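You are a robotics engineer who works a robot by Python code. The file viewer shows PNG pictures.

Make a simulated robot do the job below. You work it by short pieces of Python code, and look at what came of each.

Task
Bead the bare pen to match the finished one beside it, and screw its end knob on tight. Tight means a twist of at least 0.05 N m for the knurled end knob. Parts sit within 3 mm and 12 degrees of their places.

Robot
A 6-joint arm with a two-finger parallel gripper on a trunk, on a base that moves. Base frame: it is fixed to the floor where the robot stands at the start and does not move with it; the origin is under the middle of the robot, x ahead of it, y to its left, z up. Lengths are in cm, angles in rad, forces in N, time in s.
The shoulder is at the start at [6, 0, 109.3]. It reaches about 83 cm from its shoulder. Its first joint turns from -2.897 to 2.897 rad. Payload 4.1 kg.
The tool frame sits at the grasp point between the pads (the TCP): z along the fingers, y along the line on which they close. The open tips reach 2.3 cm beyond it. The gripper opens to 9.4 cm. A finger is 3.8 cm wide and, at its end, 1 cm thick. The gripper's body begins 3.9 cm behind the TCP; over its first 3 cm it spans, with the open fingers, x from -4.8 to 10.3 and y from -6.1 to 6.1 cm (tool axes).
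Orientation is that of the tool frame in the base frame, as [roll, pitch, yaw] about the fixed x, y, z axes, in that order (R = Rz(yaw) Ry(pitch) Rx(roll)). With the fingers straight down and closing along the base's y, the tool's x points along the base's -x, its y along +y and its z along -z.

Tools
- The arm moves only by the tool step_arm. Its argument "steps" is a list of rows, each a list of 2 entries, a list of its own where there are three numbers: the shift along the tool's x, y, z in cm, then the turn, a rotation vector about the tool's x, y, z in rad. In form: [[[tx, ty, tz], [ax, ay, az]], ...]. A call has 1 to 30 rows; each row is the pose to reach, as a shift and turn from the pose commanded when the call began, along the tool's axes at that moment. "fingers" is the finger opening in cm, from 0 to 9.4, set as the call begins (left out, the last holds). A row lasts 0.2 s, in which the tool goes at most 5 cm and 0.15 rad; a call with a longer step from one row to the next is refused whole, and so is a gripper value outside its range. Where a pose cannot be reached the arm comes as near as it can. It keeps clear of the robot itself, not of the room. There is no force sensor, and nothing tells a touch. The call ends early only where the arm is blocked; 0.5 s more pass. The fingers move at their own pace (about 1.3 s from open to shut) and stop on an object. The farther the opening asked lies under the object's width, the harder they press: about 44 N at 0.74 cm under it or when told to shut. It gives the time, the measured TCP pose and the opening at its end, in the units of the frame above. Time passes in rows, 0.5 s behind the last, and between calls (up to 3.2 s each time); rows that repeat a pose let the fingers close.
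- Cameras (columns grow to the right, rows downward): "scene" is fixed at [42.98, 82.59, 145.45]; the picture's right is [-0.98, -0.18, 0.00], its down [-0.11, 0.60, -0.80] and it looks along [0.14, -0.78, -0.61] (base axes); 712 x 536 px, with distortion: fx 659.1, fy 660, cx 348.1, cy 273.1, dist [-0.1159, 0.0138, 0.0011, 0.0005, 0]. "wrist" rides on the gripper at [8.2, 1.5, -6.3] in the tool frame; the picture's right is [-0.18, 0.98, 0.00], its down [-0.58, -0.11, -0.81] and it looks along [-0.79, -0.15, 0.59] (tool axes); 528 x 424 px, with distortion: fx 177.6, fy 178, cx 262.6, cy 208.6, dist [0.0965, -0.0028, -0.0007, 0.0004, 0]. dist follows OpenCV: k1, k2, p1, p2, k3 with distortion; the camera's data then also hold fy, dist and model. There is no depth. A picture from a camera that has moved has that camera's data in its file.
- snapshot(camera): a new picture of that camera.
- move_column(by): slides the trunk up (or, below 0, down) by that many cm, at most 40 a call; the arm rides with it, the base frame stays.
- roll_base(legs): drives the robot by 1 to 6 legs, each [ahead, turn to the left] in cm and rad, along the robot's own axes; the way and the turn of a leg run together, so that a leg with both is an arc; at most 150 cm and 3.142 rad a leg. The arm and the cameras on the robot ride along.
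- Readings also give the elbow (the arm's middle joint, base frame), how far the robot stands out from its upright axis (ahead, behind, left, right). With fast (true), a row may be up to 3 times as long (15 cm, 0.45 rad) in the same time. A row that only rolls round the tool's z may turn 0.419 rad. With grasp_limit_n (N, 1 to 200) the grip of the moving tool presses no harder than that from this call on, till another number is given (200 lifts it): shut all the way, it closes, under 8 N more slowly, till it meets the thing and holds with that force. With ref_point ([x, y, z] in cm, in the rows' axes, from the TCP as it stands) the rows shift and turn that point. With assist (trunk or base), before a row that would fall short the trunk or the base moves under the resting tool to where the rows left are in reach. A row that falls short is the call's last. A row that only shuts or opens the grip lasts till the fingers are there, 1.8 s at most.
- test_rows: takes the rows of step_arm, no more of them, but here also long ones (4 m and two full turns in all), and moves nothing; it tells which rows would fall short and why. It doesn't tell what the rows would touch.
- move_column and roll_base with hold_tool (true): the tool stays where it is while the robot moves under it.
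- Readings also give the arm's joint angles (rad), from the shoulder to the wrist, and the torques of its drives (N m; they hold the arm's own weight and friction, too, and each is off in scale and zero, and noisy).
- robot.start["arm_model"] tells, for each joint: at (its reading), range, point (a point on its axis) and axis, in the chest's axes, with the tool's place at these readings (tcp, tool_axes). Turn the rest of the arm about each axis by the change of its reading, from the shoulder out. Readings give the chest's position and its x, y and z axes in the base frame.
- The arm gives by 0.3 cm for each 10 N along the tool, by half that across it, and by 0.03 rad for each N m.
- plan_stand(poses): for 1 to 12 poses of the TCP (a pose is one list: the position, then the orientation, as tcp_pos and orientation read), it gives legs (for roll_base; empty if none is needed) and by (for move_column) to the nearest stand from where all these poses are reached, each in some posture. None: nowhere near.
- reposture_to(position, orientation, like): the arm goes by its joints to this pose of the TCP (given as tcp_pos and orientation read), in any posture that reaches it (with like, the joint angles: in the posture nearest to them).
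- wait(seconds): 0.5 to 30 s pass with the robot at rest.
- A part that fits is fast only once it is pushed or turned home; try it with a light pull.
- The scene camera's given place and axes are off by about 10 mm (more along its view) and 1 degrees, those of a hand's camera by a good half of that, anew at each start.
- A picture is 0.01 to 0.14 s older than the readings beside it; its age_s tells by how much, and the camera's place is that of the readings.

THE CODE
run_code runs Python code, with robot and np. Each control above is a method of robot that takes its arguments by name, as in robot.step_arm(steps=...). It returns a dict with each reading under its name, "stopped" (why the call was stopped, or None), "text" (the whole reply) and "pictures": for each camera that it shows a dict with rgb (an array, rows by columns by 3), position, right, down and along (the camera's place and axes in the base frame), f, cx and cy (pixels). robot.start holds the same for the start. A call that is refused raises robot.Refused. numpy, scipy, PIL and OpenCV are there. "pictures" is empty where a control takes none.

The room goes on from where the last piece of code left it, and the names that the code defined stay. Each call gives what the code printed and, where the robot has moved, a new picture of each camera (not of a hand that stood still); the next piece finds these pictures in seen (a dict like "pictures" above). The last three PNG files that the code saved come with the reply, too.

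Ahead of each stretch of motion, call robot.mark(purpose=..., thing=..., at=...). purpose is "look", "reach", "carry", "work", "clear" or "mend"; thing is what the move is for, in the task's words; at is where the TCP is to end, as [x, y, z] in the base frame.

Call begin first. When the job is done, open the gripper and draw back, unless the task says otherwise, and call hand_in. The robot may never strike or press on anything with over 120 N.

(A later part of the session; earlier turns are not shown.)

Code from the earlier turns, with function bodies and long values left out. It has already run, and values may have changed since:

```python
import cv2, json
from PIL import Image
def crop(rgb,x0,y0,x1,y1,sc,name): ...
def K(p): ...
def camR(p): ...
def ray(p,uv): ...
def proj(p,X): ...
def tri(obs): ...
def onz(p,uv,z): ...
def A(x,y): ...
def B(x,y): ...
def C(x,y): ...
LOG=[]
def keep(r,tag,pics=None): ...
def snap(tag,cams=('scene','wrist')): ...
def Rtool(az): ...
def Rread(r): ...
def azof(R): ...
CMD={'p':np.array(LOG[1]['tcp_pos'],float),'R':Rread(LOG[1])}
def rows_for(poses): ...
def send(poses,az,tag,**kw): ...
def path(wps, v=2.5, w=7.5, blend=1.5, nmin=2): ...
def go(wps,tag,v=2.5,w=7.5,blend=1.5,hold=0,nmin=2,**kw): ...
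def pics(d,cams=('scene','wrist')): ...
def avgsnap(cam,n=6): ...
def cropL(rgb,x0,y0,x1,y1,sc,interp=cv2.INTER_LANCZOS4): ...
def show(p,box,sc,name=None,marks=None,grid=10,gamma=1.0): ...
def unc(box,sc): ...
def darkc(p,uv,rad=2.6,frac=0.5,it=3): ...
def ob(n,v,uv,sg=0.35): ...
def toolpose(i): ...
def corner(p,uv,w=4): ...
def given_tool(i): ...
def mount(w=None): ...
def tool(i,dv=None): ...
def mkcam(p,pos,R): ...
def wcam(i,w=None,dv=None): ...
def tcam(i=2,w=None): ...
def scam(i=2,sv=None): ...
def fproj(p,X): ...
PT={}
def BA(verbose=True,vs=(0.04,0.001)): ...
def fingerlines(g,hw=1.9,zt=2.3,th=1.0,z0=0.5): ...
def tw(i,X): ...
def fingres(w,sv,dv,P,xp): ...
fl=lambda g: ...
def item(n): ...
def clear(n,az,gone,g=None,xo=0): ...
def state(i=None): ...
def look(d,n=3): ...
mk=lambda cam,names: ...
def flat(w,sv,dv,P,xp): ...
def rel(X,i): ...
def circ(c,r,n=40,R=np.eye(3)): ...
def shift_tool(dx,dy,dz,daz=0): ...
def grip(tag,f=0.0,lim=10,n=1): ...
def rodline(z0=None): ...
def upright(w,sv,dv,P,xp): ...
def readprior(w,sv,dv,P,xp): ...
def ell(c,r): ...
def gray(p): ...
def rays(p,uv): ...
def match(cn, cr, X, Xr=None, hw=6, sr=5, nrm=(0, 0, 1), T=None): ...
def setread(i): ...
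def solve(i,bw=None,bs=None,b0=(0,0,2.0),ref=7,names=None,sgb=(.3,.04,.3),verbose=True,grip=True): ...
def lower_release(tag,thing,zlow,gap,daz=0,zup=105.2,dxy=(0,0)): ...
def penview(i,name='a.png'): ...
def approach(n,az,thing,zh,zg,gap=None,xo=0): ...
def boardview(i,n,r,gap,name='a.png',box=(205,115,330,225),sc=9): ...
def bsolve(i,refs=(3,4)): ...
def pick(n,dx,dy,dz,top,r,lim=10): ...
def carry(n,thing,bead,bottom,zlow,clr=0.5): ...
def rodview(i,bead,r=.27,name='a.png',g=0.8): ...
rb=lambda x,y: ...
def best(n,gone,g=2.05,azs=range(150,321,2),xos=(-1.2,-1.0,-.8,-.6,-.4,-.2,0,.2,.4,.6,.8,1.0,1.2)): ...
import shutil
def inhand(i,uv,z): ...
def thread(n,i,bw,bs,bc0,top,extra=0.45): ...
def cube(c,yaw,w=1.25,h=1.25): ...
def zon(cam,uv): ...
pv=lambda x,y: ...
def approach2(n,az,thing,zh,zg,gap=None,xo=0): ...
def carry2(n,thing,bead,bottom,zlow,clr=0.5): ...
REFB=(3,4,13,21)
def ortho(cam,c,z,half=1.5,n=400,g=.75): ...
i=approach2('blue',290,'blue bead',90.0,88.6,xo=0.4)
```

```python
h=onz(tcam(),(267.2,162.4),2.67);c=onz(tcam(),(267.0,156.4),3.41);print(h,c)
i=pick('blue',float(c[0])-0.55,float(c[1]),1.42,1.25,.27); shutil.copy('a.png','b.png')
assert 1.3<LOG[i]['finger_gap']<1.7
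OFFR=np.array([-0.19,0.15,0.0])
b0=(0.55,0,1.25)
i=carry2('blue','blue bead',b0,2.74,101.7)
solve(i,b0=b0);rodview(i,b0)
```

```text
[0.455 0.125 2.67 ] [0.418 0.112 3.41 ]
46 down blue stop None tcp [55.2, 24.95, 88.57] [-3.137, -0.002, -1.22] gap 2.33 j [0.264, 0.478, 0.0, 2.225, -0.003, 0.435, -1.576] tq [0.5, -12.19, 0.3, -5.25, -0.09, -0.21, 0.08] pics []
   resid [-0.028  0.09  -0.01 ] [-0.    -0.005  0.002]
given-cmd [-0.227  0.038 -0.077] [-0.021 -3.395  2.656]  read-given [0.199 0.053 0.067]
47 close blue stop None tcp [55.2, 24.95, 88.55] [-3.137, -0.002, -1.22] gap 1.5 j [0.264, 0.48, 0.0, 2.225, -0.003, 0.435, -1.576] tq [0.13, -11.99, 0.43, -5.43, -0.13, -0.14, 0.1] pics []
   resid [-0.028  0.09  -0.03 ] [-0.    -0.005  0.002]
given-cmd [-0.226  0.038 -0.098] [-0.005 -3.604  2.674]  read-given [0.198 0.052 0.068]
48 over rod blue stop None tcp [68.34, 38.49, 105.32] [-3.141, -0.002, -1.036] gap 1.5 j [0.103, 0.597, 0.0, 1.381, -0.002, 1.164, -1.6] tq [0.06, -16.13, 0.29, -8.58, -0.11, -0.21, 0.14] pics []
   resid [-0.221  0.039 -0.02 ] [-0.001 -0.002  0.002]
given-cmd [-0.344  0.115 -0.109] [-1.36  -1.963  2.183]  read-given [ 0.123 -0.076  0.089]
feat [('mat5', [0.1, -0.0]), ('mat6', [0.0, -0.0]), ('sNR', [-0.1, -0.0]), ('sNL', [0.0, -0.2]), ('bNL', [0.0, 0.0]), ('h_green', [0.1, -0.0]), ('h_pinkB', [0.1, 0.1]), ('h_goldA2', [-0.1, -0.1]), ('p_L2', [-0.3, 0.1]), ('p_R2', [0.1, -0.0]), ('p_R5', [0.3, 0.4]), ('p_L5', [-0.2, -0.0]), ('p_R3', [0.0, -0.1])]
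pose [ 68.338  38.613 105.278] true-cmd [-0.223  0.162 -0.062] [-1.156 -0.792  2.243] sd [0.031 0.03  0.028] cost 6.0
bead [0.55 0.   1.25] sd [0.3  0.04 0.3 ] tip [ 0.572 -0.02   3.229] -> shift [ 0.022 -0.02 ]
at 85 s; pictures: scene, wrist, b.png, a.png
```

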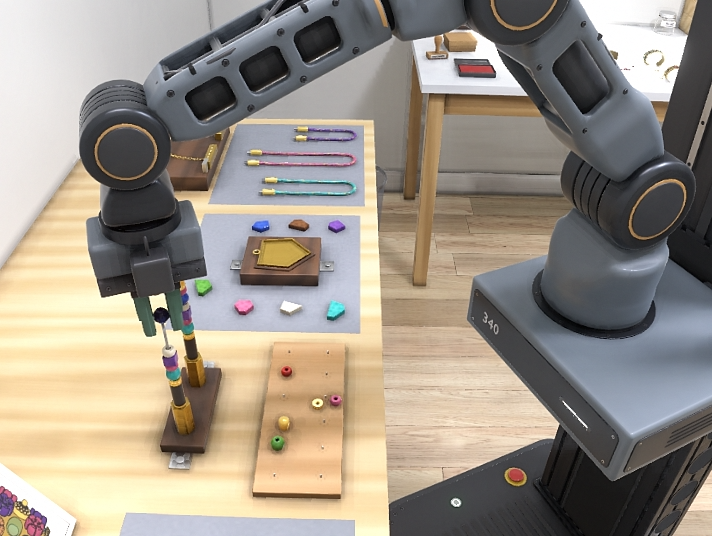

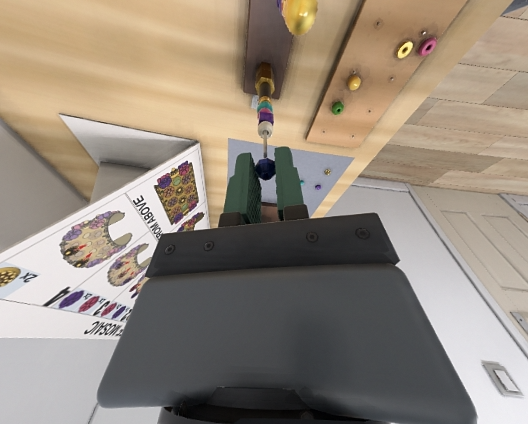

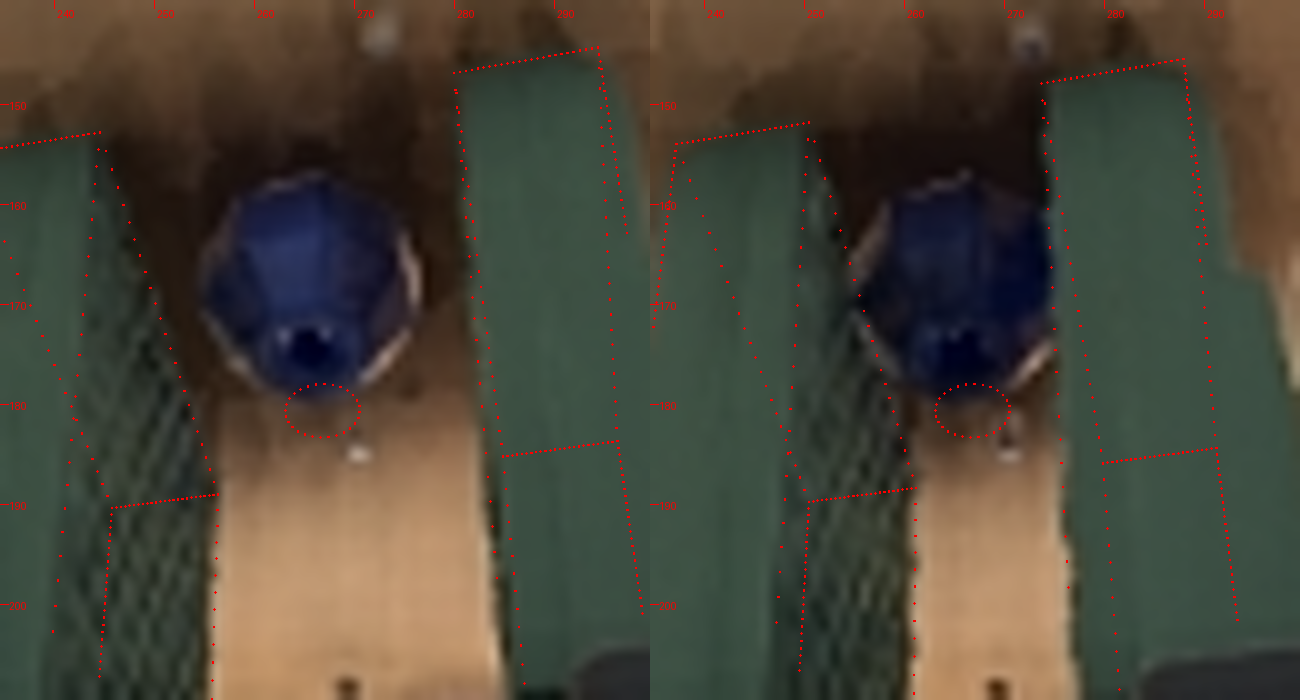

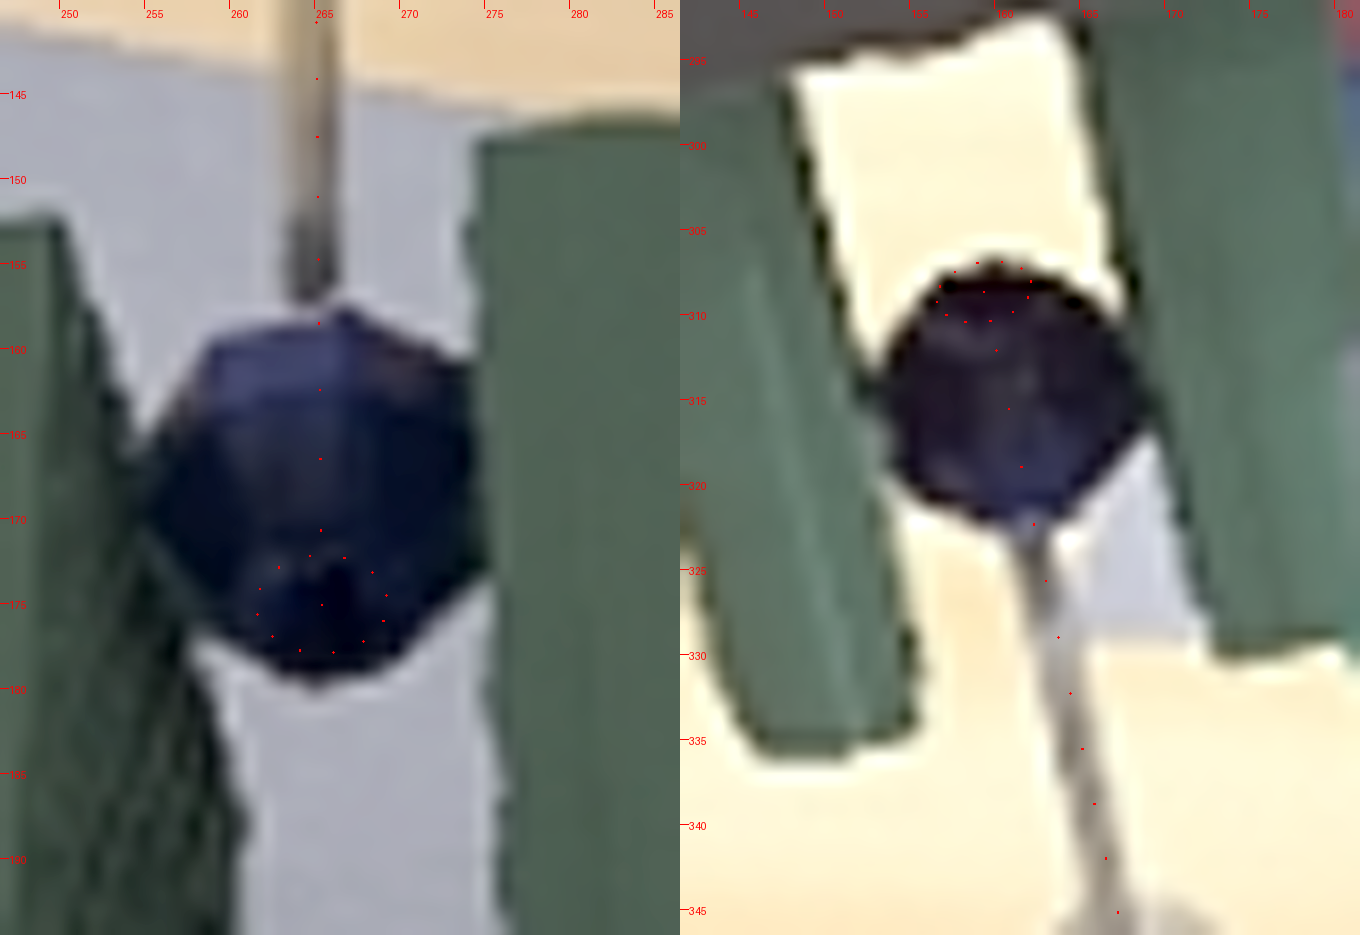

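```python
i=thread('blue',i,(265.4,168.8),(161.0,314.7),(0.55,0,2.0),1.27)
```

```text
centre [ 0.485 -0.002  1.969] tip [ 0.576 -0.035  3.23 ] shift [ 0.091 -0.033]
49 thread blue stop None tcp [68.58, 38.52, 103.13] [-3.141, -0.002, -1.036] gap 1.5 j [0.105, 0.627, 0.0, 1.408, -0.002, 1.108, -1.604] tq [-0.02, -16.94, 0.39, -8.11, -0.13, -0.24, 0.11] pics []
   resid [-0.055  0.131  0.2  ] [-0.001 -0.002  0.002]
given-cmd [-0.223  0.139 -0.054] [-0.381  0.427  3.401]  read-given [ 0.168 -0.009  0.254]
tip [0.427 0.075 0.856]
at 87 s; pictures: scene, wrist, a.png
```

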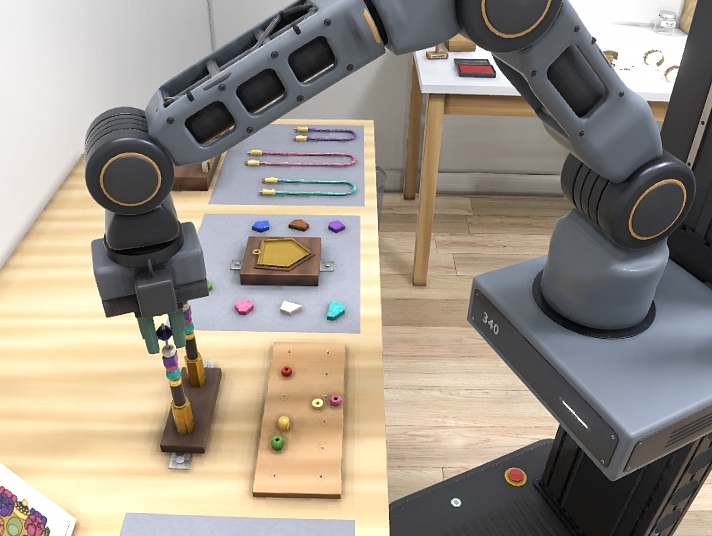

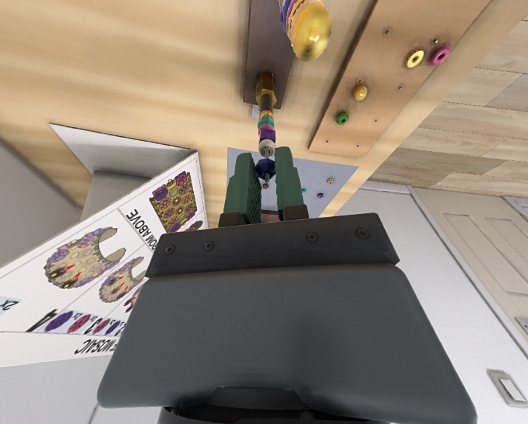

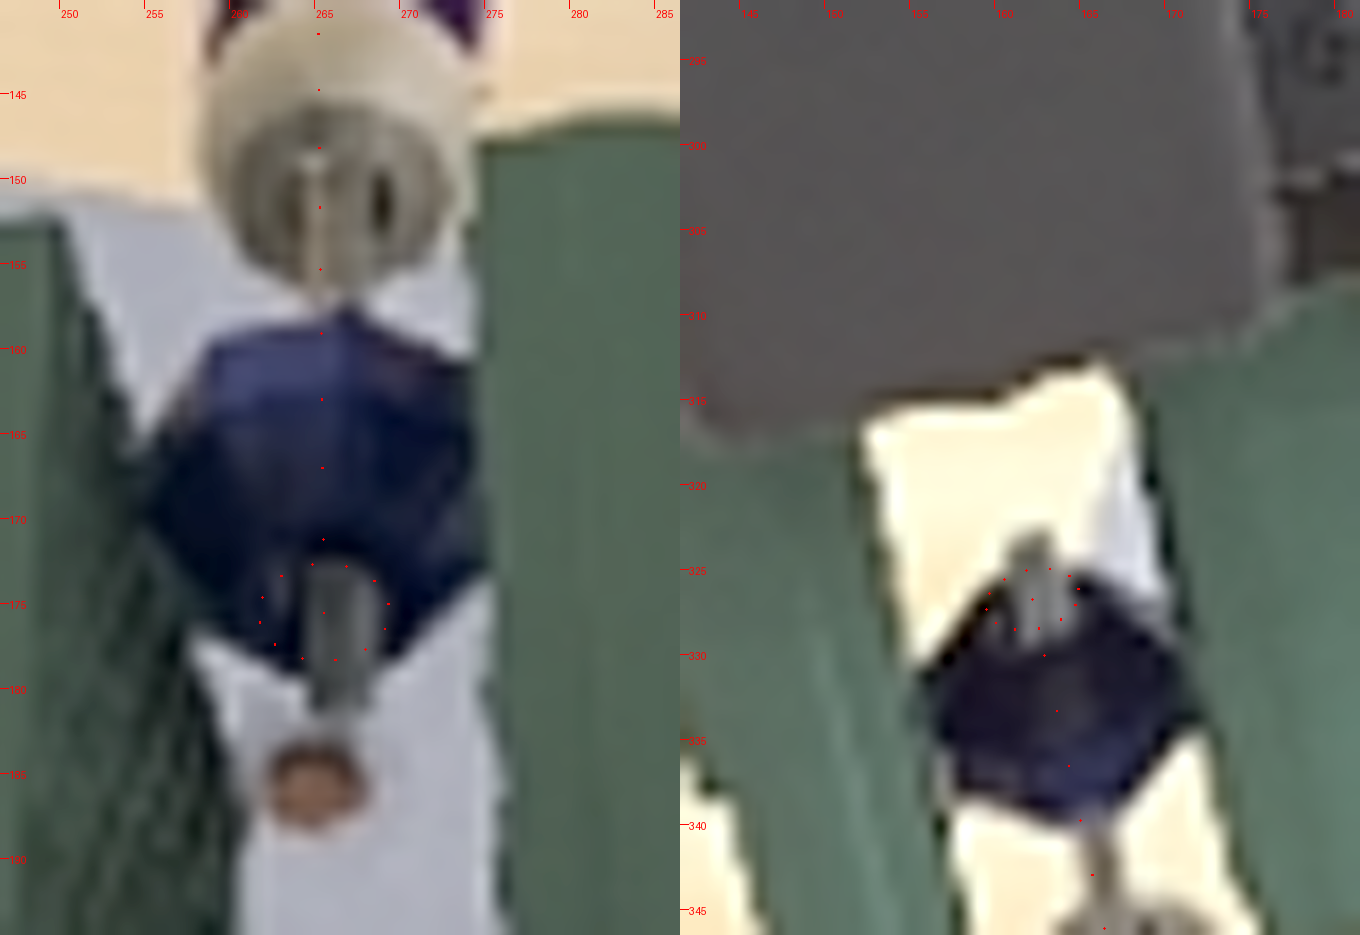

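```python
i=lower_release('blue','blue bead',101.78,2.1,dxy=(-0.06,0.01))
penview(i,'b.png')
gone=['goldB','teal','pinkA','purple','white','blue']
print([(az,clear('pinkB',az,gone,g=2.1,xo=-1.0)) for az in range(170,205,5)])
OFF=np.array([-0.12,0.10,0.0])
i=approach('pinkB',184,'second pink bead',89.7,88.3,xo=-1.0)
bsolve(i,REFB);print('pinkB in tool',rel(PT['h_pinkB'],i),[(n,rel(PT[n],i)) for n in('p_R2','h_goldA','p_R3')]);boardview(i,'pinkB',.27,2.1)
```

```text
50 lower blue stop None tcp [68.43, 38.59, 101.82] [-3.141, -0.002, -1.036] gap 1.5 j [0.105, 0.639, 0.0, 1.422, -0.002, 1.08, -1.602] tq [0.4, -16.58, 0.44, -8.53, -0.12, -0.11, 0.07] pics []
   resid [-0.145  0.191  0.04 ] [-0.001 -0.002  0.002]
given-cmd [-0.253  0.212 -0.015] [-0.672 -2.4    1.859]  read-given [ 0.108 -0.021  0.055]
51 open blue stop None tcp [68.43, 38.59, 101.82] [-3.141, -0.002, -1.036] gap 2.13 j [0.105, 0.639, 0.0, 1.422, -0.002, 1.08, -1.602] tq [0.36, -16.93, 0.33, -8.37, -0.12, -0.15, 0.13] pics []
   resid [-0.145  0.191  0.04 ] [-0.001 -0.002  0.002]
52 rise blue stop None tcp [68.38, 38.52, 105.3] [-3.14, -0.002, -1.036] gap 2.13 j [0.105, 0.595, 0.0, 1.384, -0.002, 1.161, -1.602] tq [0.2, -16.69, 0.3, -8.65, -0.13, -0.12, 0.12] pics []
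   resid [-0.195  0.121  0.1  ] [-0.001 -0.002  0.002]
given-cmd [-0.332  0.291  0.08 ] [ 1.006 -1.781  2.511]  read-given [ 0.137 -0.17   0.02 ]
[(170, (0.28, 'goldA')), (175, (0.38, 'goldA')), (180, (0.38, 'p_R2')), (185, (0.32, 'p_R2')), (190, (0.26, 'p_R2')), (195, (0.18, 'p_R2')), (200, (0.09, 'p_R2'))]
53 hover pinkB stop None tcp [51.74, 30.65, 89.58] [3.141, 0.003, -3.067] gap 2.13 j [0.072, 0.435, 0.0, 2.253, -0.002, 0.452, 0.463] tq [0.08, -12.14, 0.4, -5.29, -0.12, -0.21, 0.11] pics []
   resid [-0.045  0.026 -0.12 ] [ 0.001 -0.003  0.005]
given-cmd [-0.012  0.153 -0.077] [ 0.745 -3.16   5.181]  read-given [-0.033 -0.126 -0.043]
ref 3
feat [('p_L5', [-0.9, -0.1]), ('bNL', [1.7, 0.1]), ('mat1', [0.0, 0.0])]
pose [51.709 30.716 89.661] true-cmd [-0.076  0.093 -0.039] [ 0.895 -3.244  6.212] sd [0.035 0.05  0.039] cost 17.0
bead [0. 0. 2.] sd [0.3  0.04 0.3 ] tip [-17.496   6.111 -12.326] -> shift [-17.496   6.111]
pinkB in tool [-0.947  0.002  2.971] [('p_R2', array([-2.278, -0.719,  3.569])), ('h_goldA', array([-2.999,  0.665,  3.248])), ('p_R3', array([-1.928,  3.046,  3.561]))]
at 93 s; pictures: scene, wrist, b.png, a.png
```

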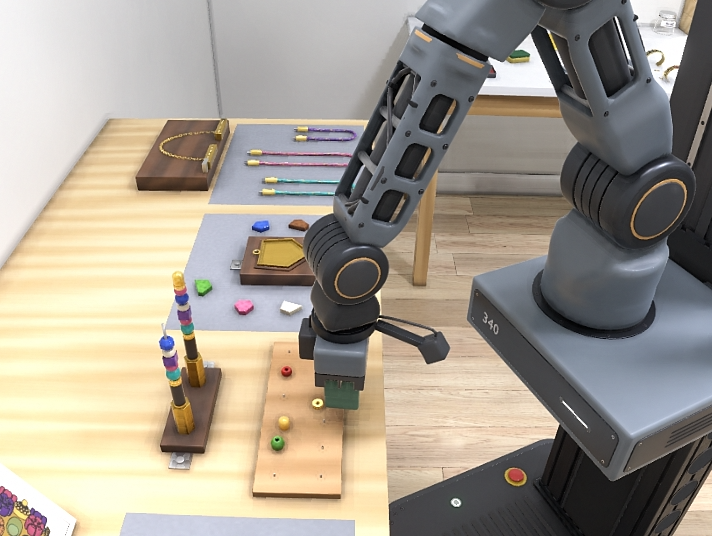

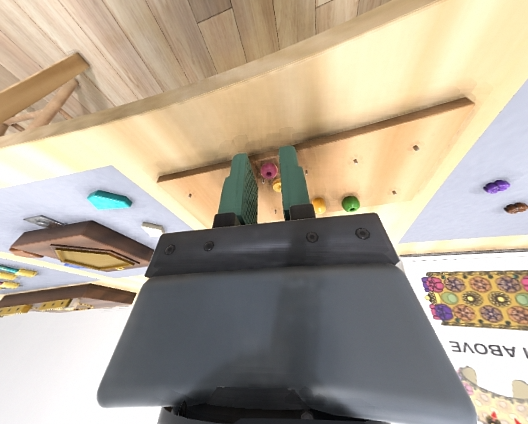

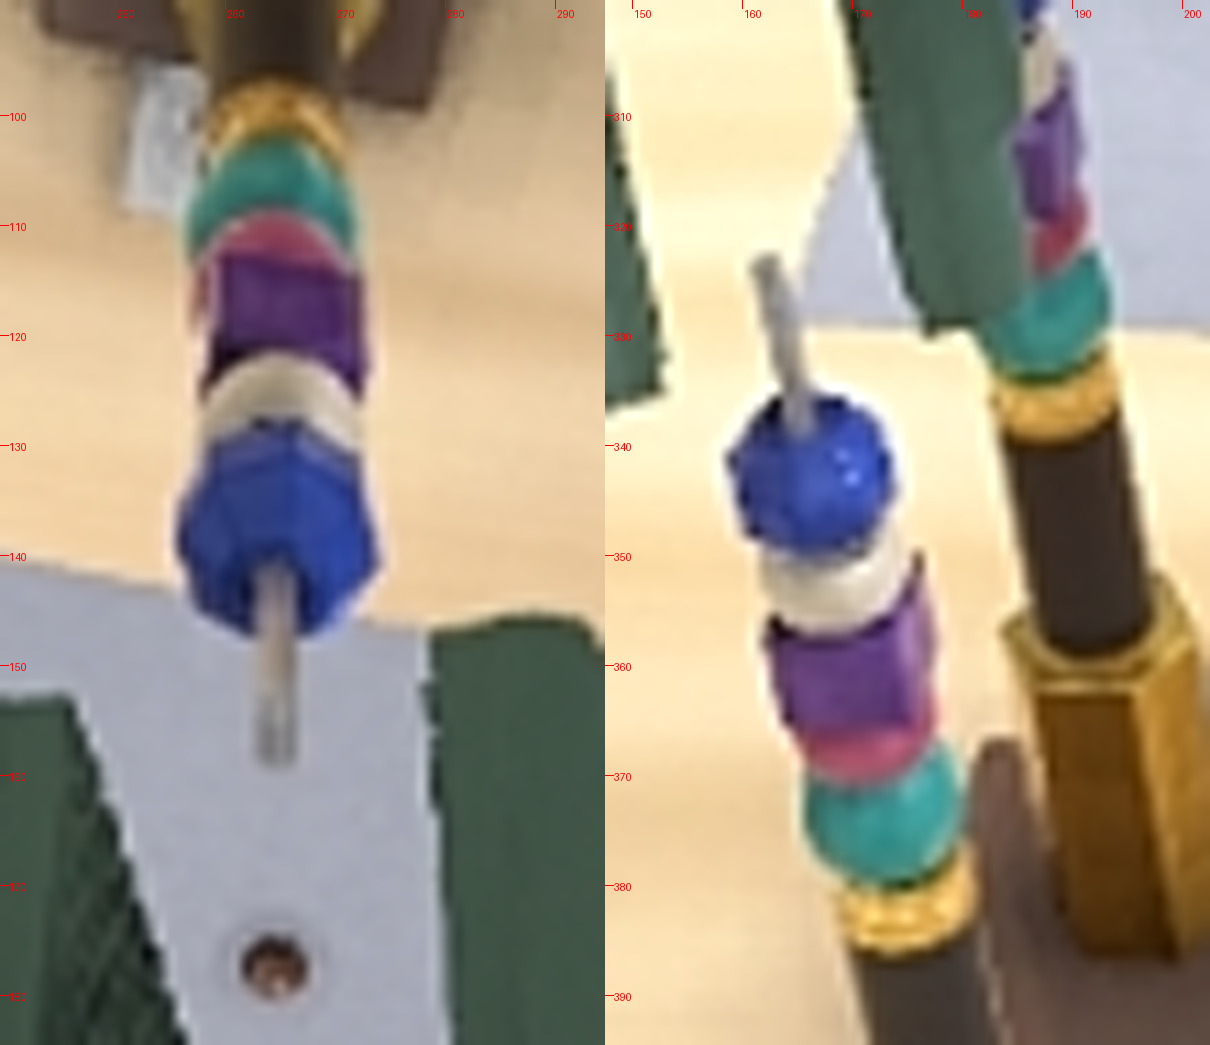

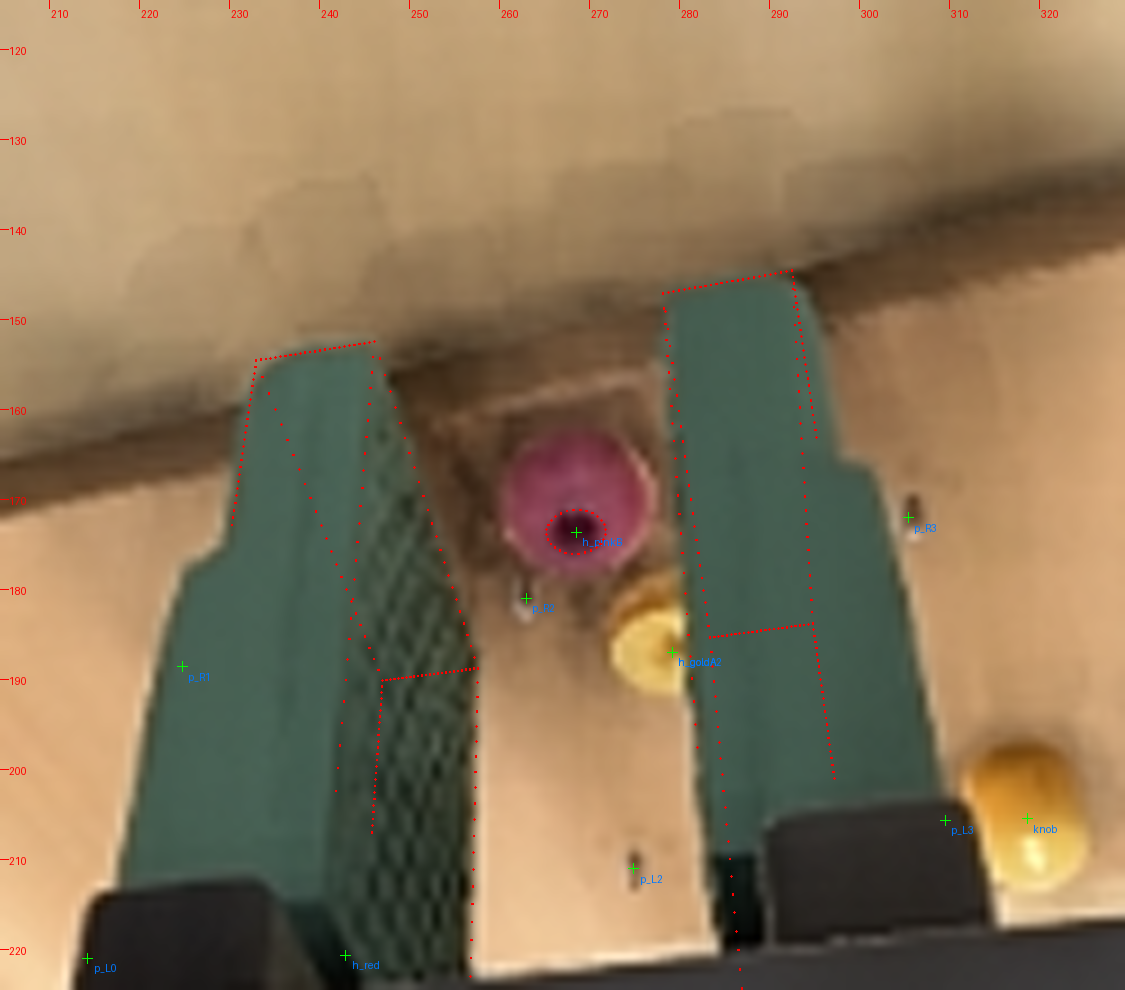

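```python
print('stack top',zon(scam(),pv(800,415)))
i=pick('pinkB',0.03,0.01,1.38,1.6,.27); shutil.copy('a.png','b.png')
assert 1.2<LOG[i]['finger_gap']<1.5
b0=(-0.97,0,1.6)
i=carry('pinkB','second pink bead',b0,2.47,102.9)
solve(i,b0=b0);rodview(i,b0)
```

```text
stack top [ 68.656  38.131 100.251]
54 down pinkB stop None tcp [51.57, 30.73, 88.3] [3.141, 0.005, -3.066] gap 2.13 j [0.07, 0.475, 0.0, 2.253, -0.002, 0.412, 0.463] tq [0.25, -12.13, 0.3, -4.93, -0.07, -0.21, 0.13] pics []
   resid [-0.184  0.098 -0.02 ] [ 0.001 -0.005  0.006]
given-cmd [-0.093  0.145  0.083] [-0.167 -3.008  4.762]  read-given [-0.091 -0.047 -0.103]
55 close pinkB stop None tcp [51.56, 30.74, 88.28] [3.141, 0.005, -3.066] gap 1.38 j [0.07, 0.475, 0.0, 2.253, -0.002, 0.412, 0.464] tq [0.18, -11.98, 0.46, -5.22, -0.09, -0.11, 0.13] pics []
   resid [-0.194  0.108 -0.04 ] [ 0.001 -0.005  0.006]
given-cmd [-0.103  0.155  0.063] [-0.257 -3.002  4.791]  read-given [-0.091 -0.047 -0.103]
56 over rod pinkB stop None tcp [69.13, 37.36, 105.09] [-3.141, -0.002, -1.032] gap 1.38 j [0.131, 0.6, 0.0, 1.382, -0.003, 1.157, -1.634] tq [0.44, -16.56, 0.29, -8.55, -0.12, -0.18, 0.14] pics []
   resid [-0.202  0.219  0.02 ] [-0.001 -0.002  0.006]
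given-cmd [-0.3    0.109 -0.045] [-0.333 -0.039  6.411]  read-given [0.098 0.11  0.065]
feat [('mat5', [-0.1, 0.0]), ('mat6', [0.0, 0.0]), ('sNR', [-0.1, 0.0]), ('sNL', [0.1, -0.1]), ('bNL', [0.0, 0.1]), ('h_green', [0.2, -0.1]), ('h_goldA2', [0.3, 0.0]), ('p_L2', [-0.2, 0.2]), ('p_R5', [0.1, 0.2]), ('p_L5', [-0.3, -0.3]), ('p_R3', [-0.1, -0.2])]
pose [ 69.116  37.281 104.991] true-cmd [-0.216  0.14  -0.079] [-0.919 -0.926  6.695] sd [0.031 0.03  0.034] cost 6.4
bead [-0.97  0.    1.6 ] sd [0.3  0.04 0.3 ] tip [-0.969 -0.033  2.94 ] -> shift [ 0.001 -0.033]
at 100 s; pictures: scene, wrist, b.png, a.png
```

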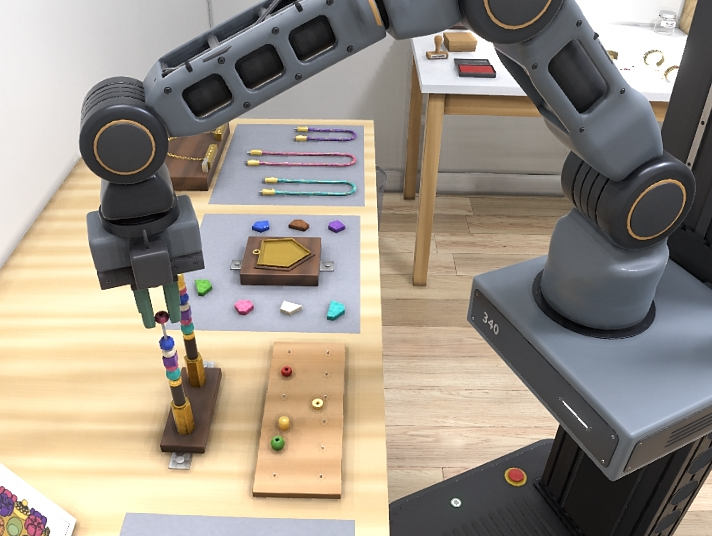

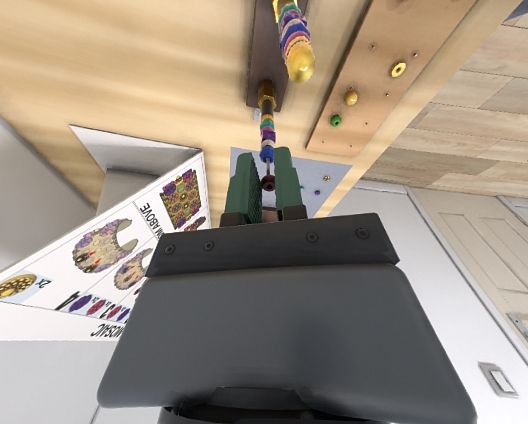

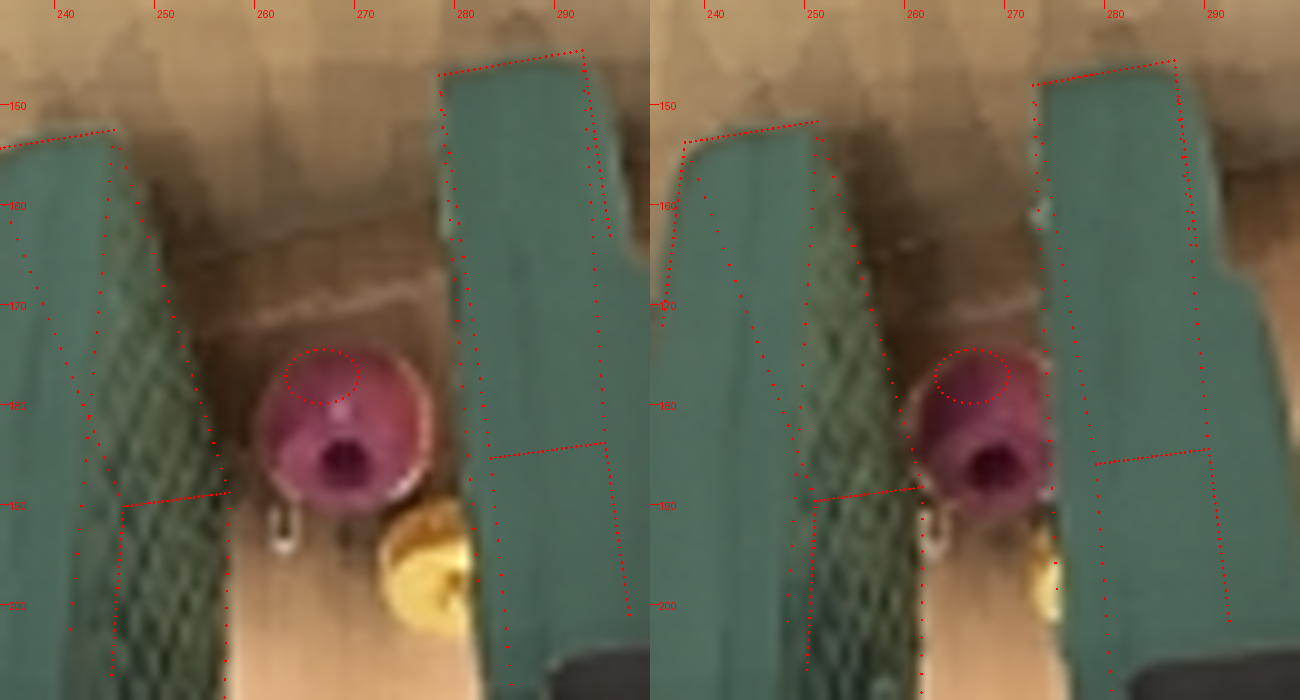

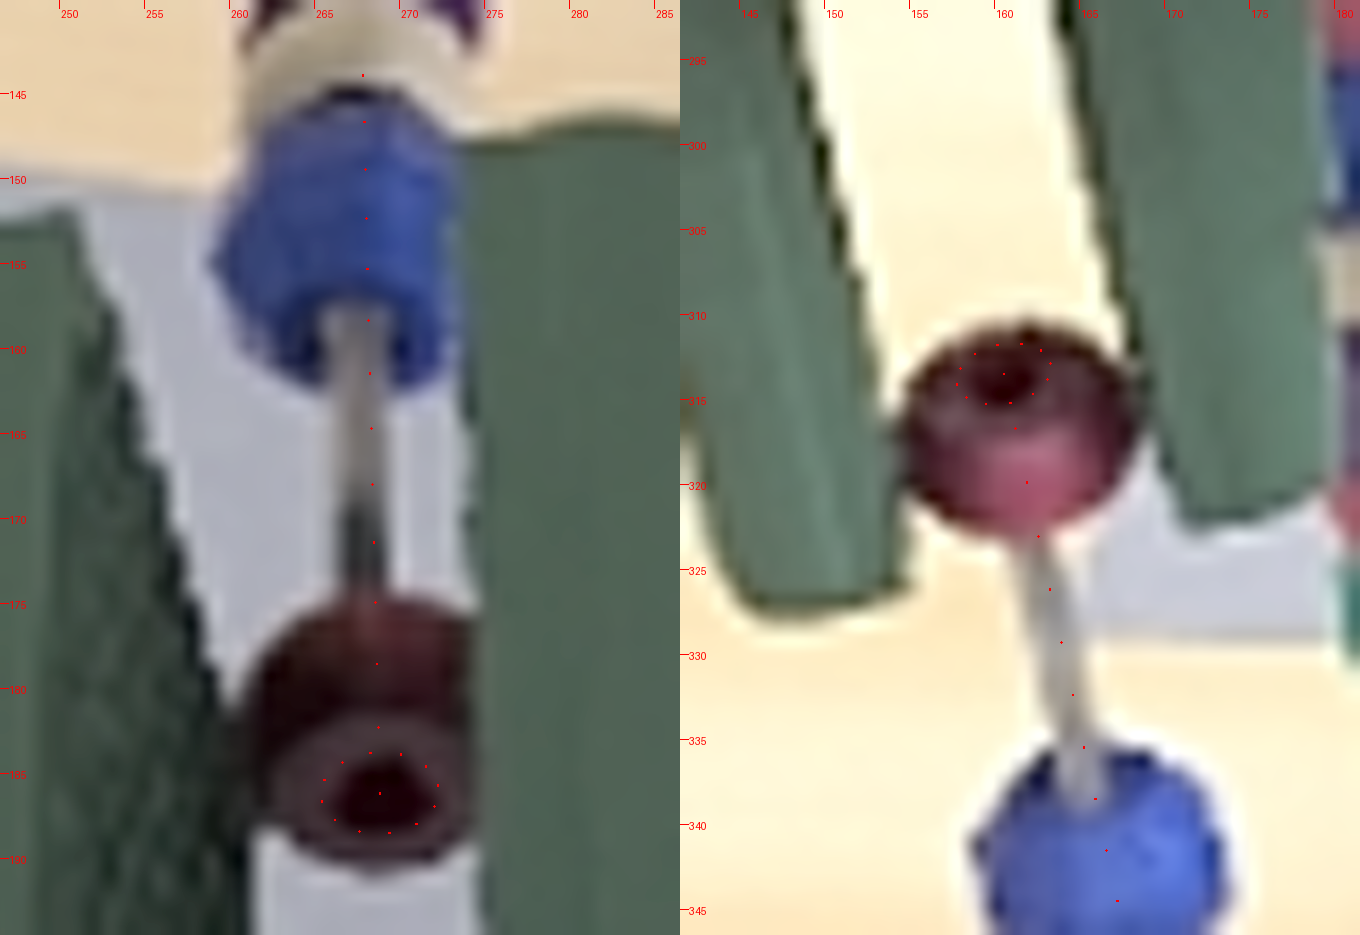

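```python
i=thread('pinkB',i,(268.7,182.6),(161.3,316.8),(-0.97,0,2.03),1.6,extra=0.70)
```

```text
centre [-0.989 -0.006  2.007] tip [-0.969 -0.037  2.941] shift [ 0.021 -0.031]
57 thread pinkB stop None tcp [69.18, 37.23, 103.2] [-3.141, -0.002, -1.032] gap 1.38 j [0.133, 0.625, 0.0, 1.405, -0.003, 1.112, -1.632] tq [0.09, -16.89, 0.24, -8.41, -0.14, -0.22, 0.14] pics []
   resid [-0.189  0.091  0.171] [-0.001 -0.002  0.006]
given-cmd [-0.28   0.168 -0.108] [-2.944 -1.155  5.123]  read-given [ 0.091 -0.077  0.279]
tip [-0.971 -0.016  0.981]
at 102 s; pictures: scene, wrist, a.png
```

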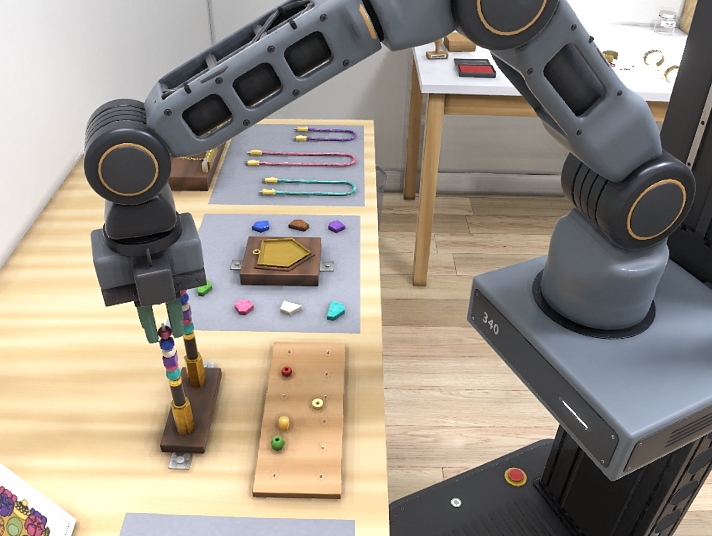

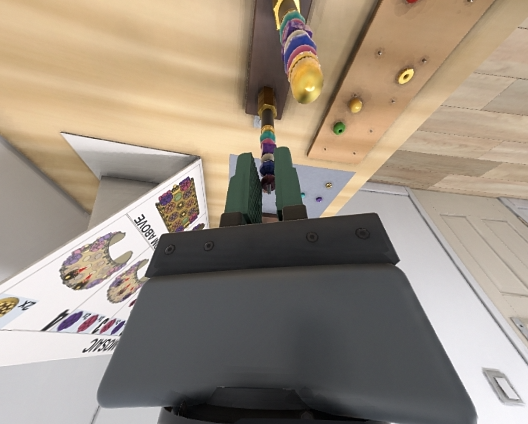

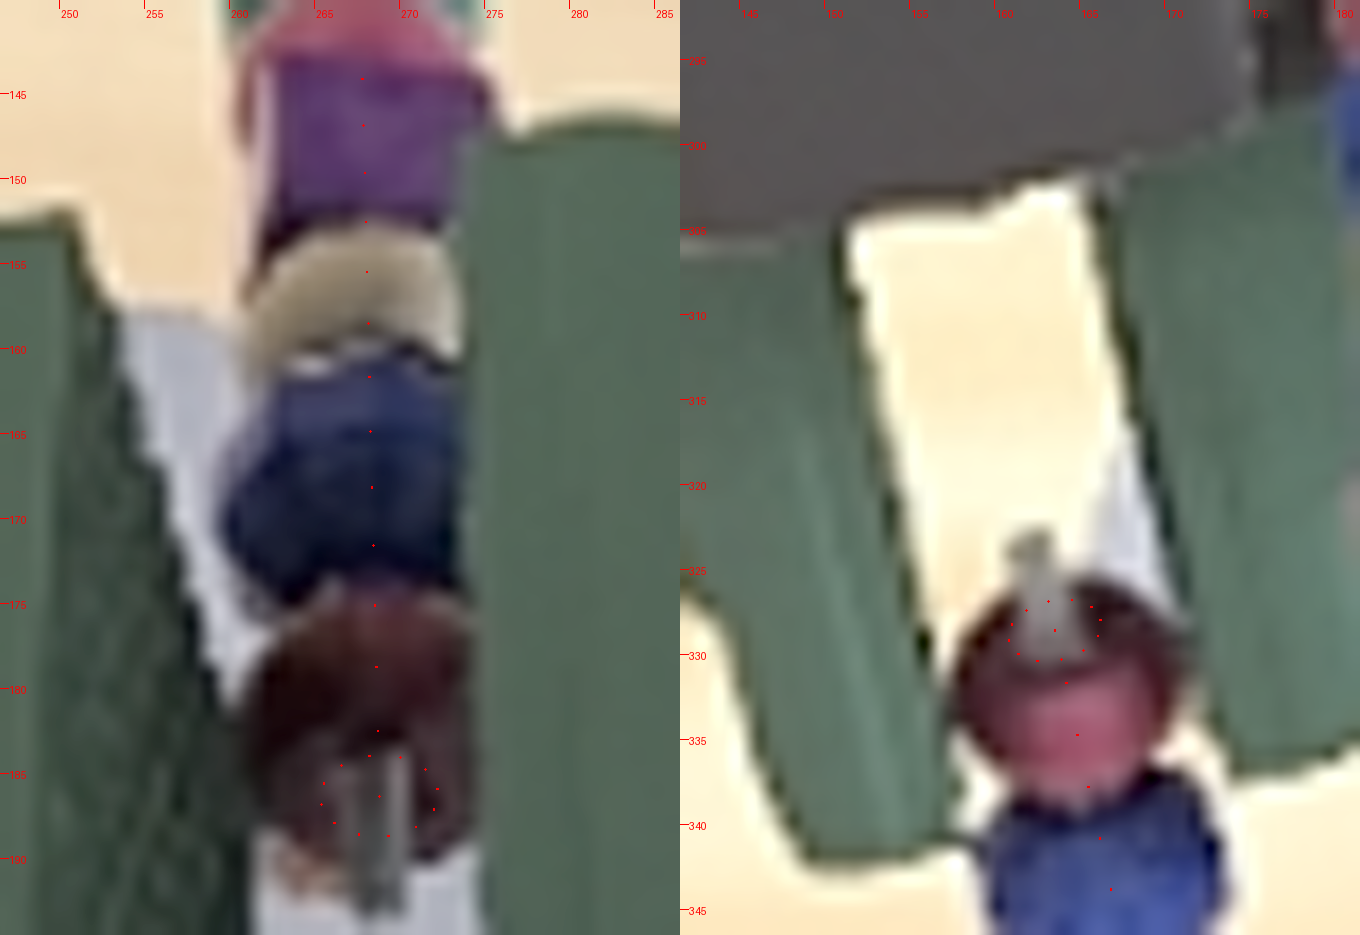

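```python
def release(tag,thing,gap,zup=105.2):
    p=CMD['p'].copy()
    robot.mark(purpose='clear',thing=thing,at=[p[0],p[1],zup])
    send([(CMD['p'].copy(),CMD['R'])],CMD['az'],'open '+tag,fingers=gap)
    return look(go([(CMD['p'][0],CMD['p'][1],zup,CMD['az'])],'rise '+tag,v=2.5,nmin=3))
i=release('pinkB','second pink bead',2.0)
penview(i)
gone+=['pinkB']
best('goldA',gone,g=2.0,xos=(-.8,-.6,-.4,-.2,0,.2,.4,.6,.8))
```

```text
58 open pinkB stop None tcp [69.18, 37.23, 103.19] [3.14, -0.002, -1.033] gap 1.96 j [0.131, 0.625, 0.0, 1.405, -0.003, 1.112, -1.632] tq [0.35, -16.95, 0.39, -8.24, -0.16, -0.11, 0.12] pics []
   resid [-0.189  0.091  0.161] [-0.003  0.     0.005]
59 rise pinkB stop None tcp [69.2, 37.39, 105.28] [-3.141, -0.002, -1.033] gap 1.96 j [0.133, 0.602, 0.0, 1.375, -0.003, 1.164, -1.632] tq [0.23, -16.75, 0.29, -8.19, -0.12, -0.16, 0.15] pics []
   resid [-0.169  0.251  0.08 ] [-0.001 -0.002  0.005]
given-cmd [-0.293  0.264 -0.053] [-0.897 -1.212  4.162]  read-given [ 0.123 -0.013  0.133]
goldA -0.8 ((0.43, 'p_R2'), 248) [238, 240, 242, 244, 246, 248, 250, 252, 254, 256]
goldA -0.6 ((0.33, 'p_R3'), 250) [246, 248, 250, 252, 254, 256]
goldA -0.4 ((0.26, 'p_R3'), 254) [252, 254, 256]
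goldA -0.2 ((0.17, 'p_R3'), 238) []
goldA 0 ((0.17, 'p_R3'), 238) []
goldA 0.2 ((0.17, 'p_R3'), 238) []
goldA 0.4 ((0.17, 'p_R3'), 238) []
goldA 0.6 ((0.22, 'p_R3'), 236) [234, 236]
goldA 0.8 ((0.31, 'p_R2'), 230) [220, 222, 224, 226, 228, 230, 232, 234, 236]
at 103 s; pictures: scene, wrist, a.png
```

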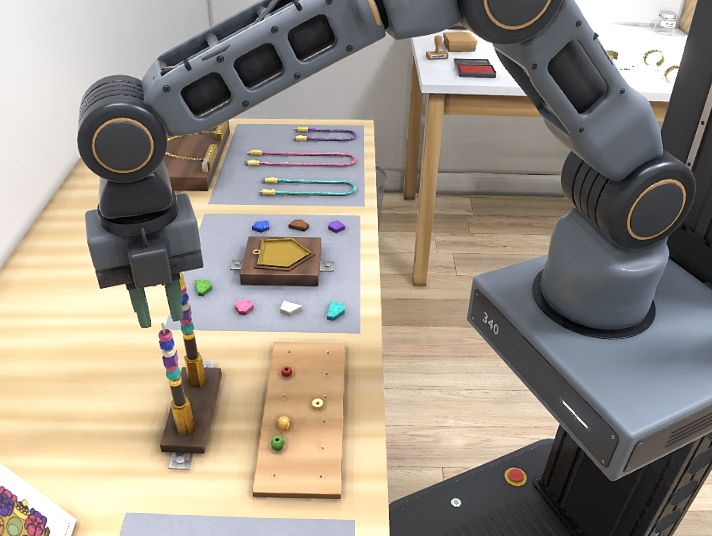

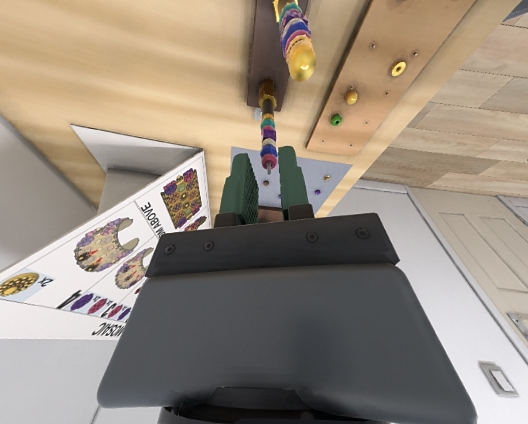

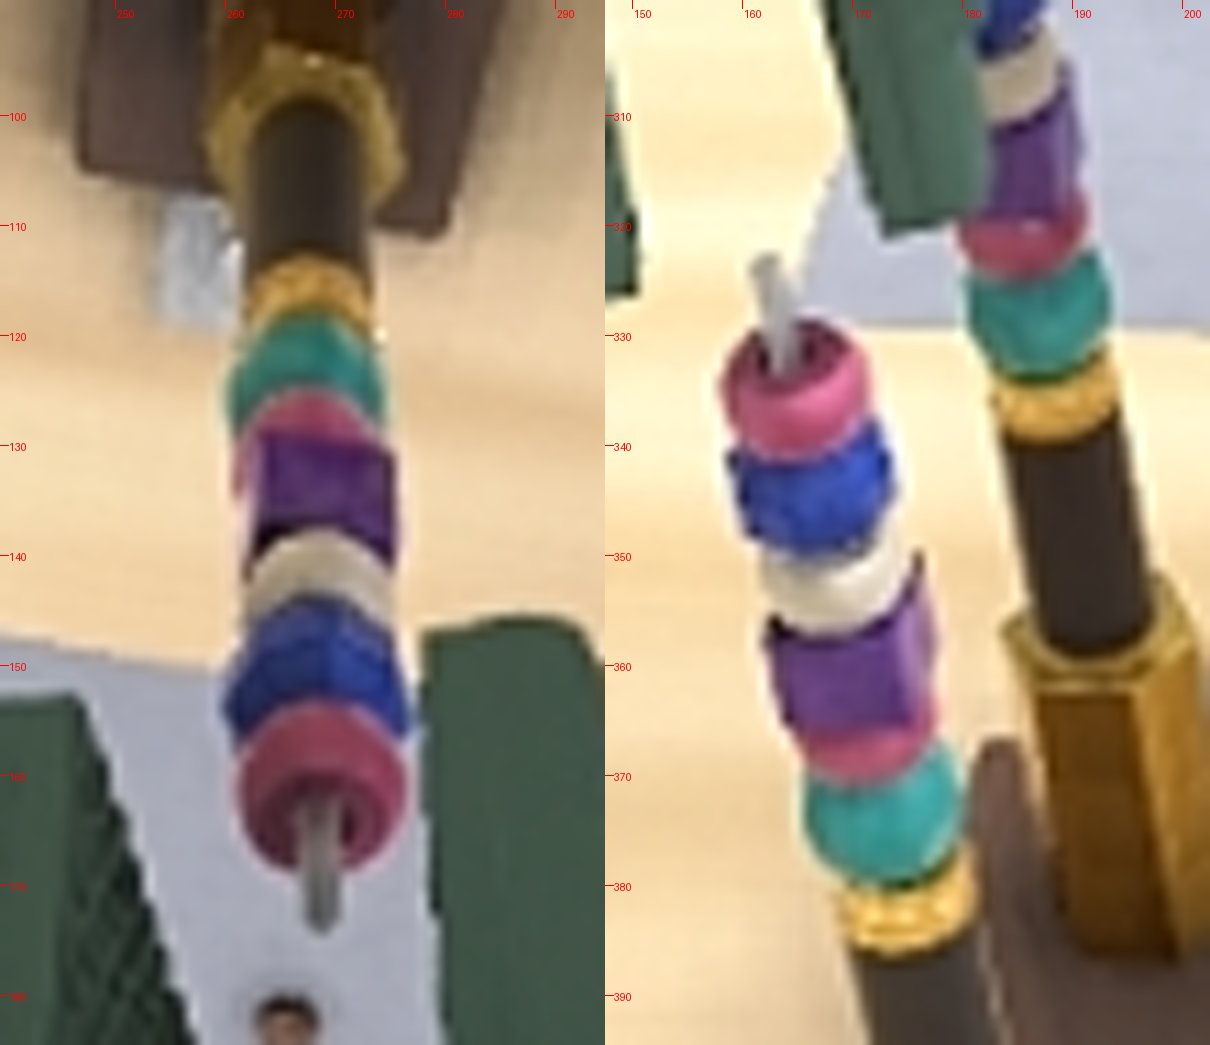

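```python
print('stack top',zon(scam(),pv(790,355)))
i=approach('goldA',249,'second gold spacer bead',89.6,88.3,xo=-0.7)
bsolve(i,REFB);print('goldA in tool',rel(PT['h_goldA'],i),[(n,rel(PT[n],i)) for n in('p_R2','p_R3')]);boardview(i,'goldA',.62,2.0)
```

```text
stack top [ 68.634  38.117 100.983]
60 hover goldA stop None tcp [54.45, 30.98, 89.61] [-3.138, -0.002, -1.937] gap 1.96 j [0.101, 0.485, 0.0, 2.161, -0.007, 0.494, -0.693] tq [0.27, -12.51, 0.27, -5.63, -0.12, -0.2, 0.15] pics []
   resid [-0.078  0.123  0.01 ] [-0.003 -0.003  0.   ]
given-cmd [-0.23   0.139 -0.181] [-2.228 -4.072  2.057]  read-given [ 0.151 -0.016  0.191]
ref 21
feat []
pose [54.397 30.986 89.543] true-cmd [-0.131  0.129 -0.057] [-2.691 -3.355  1.188] sd [0.12 0.12 0.12] cost 0.0
bead [0. 0. 2.] sd [0.3  0.04 0.3 ] tip [-11.746 -10.812 -12.477] -> shift [-11.746 -10.812]
goldA in tool [-0.681 -0.009  3.119] [('p_R2', array([0.878, 0.052, 3.445])), ('p_R3', array([-2.377,  1.977,  3.424]))]
at 106 s; pictures: scene, wrist, a.png
```

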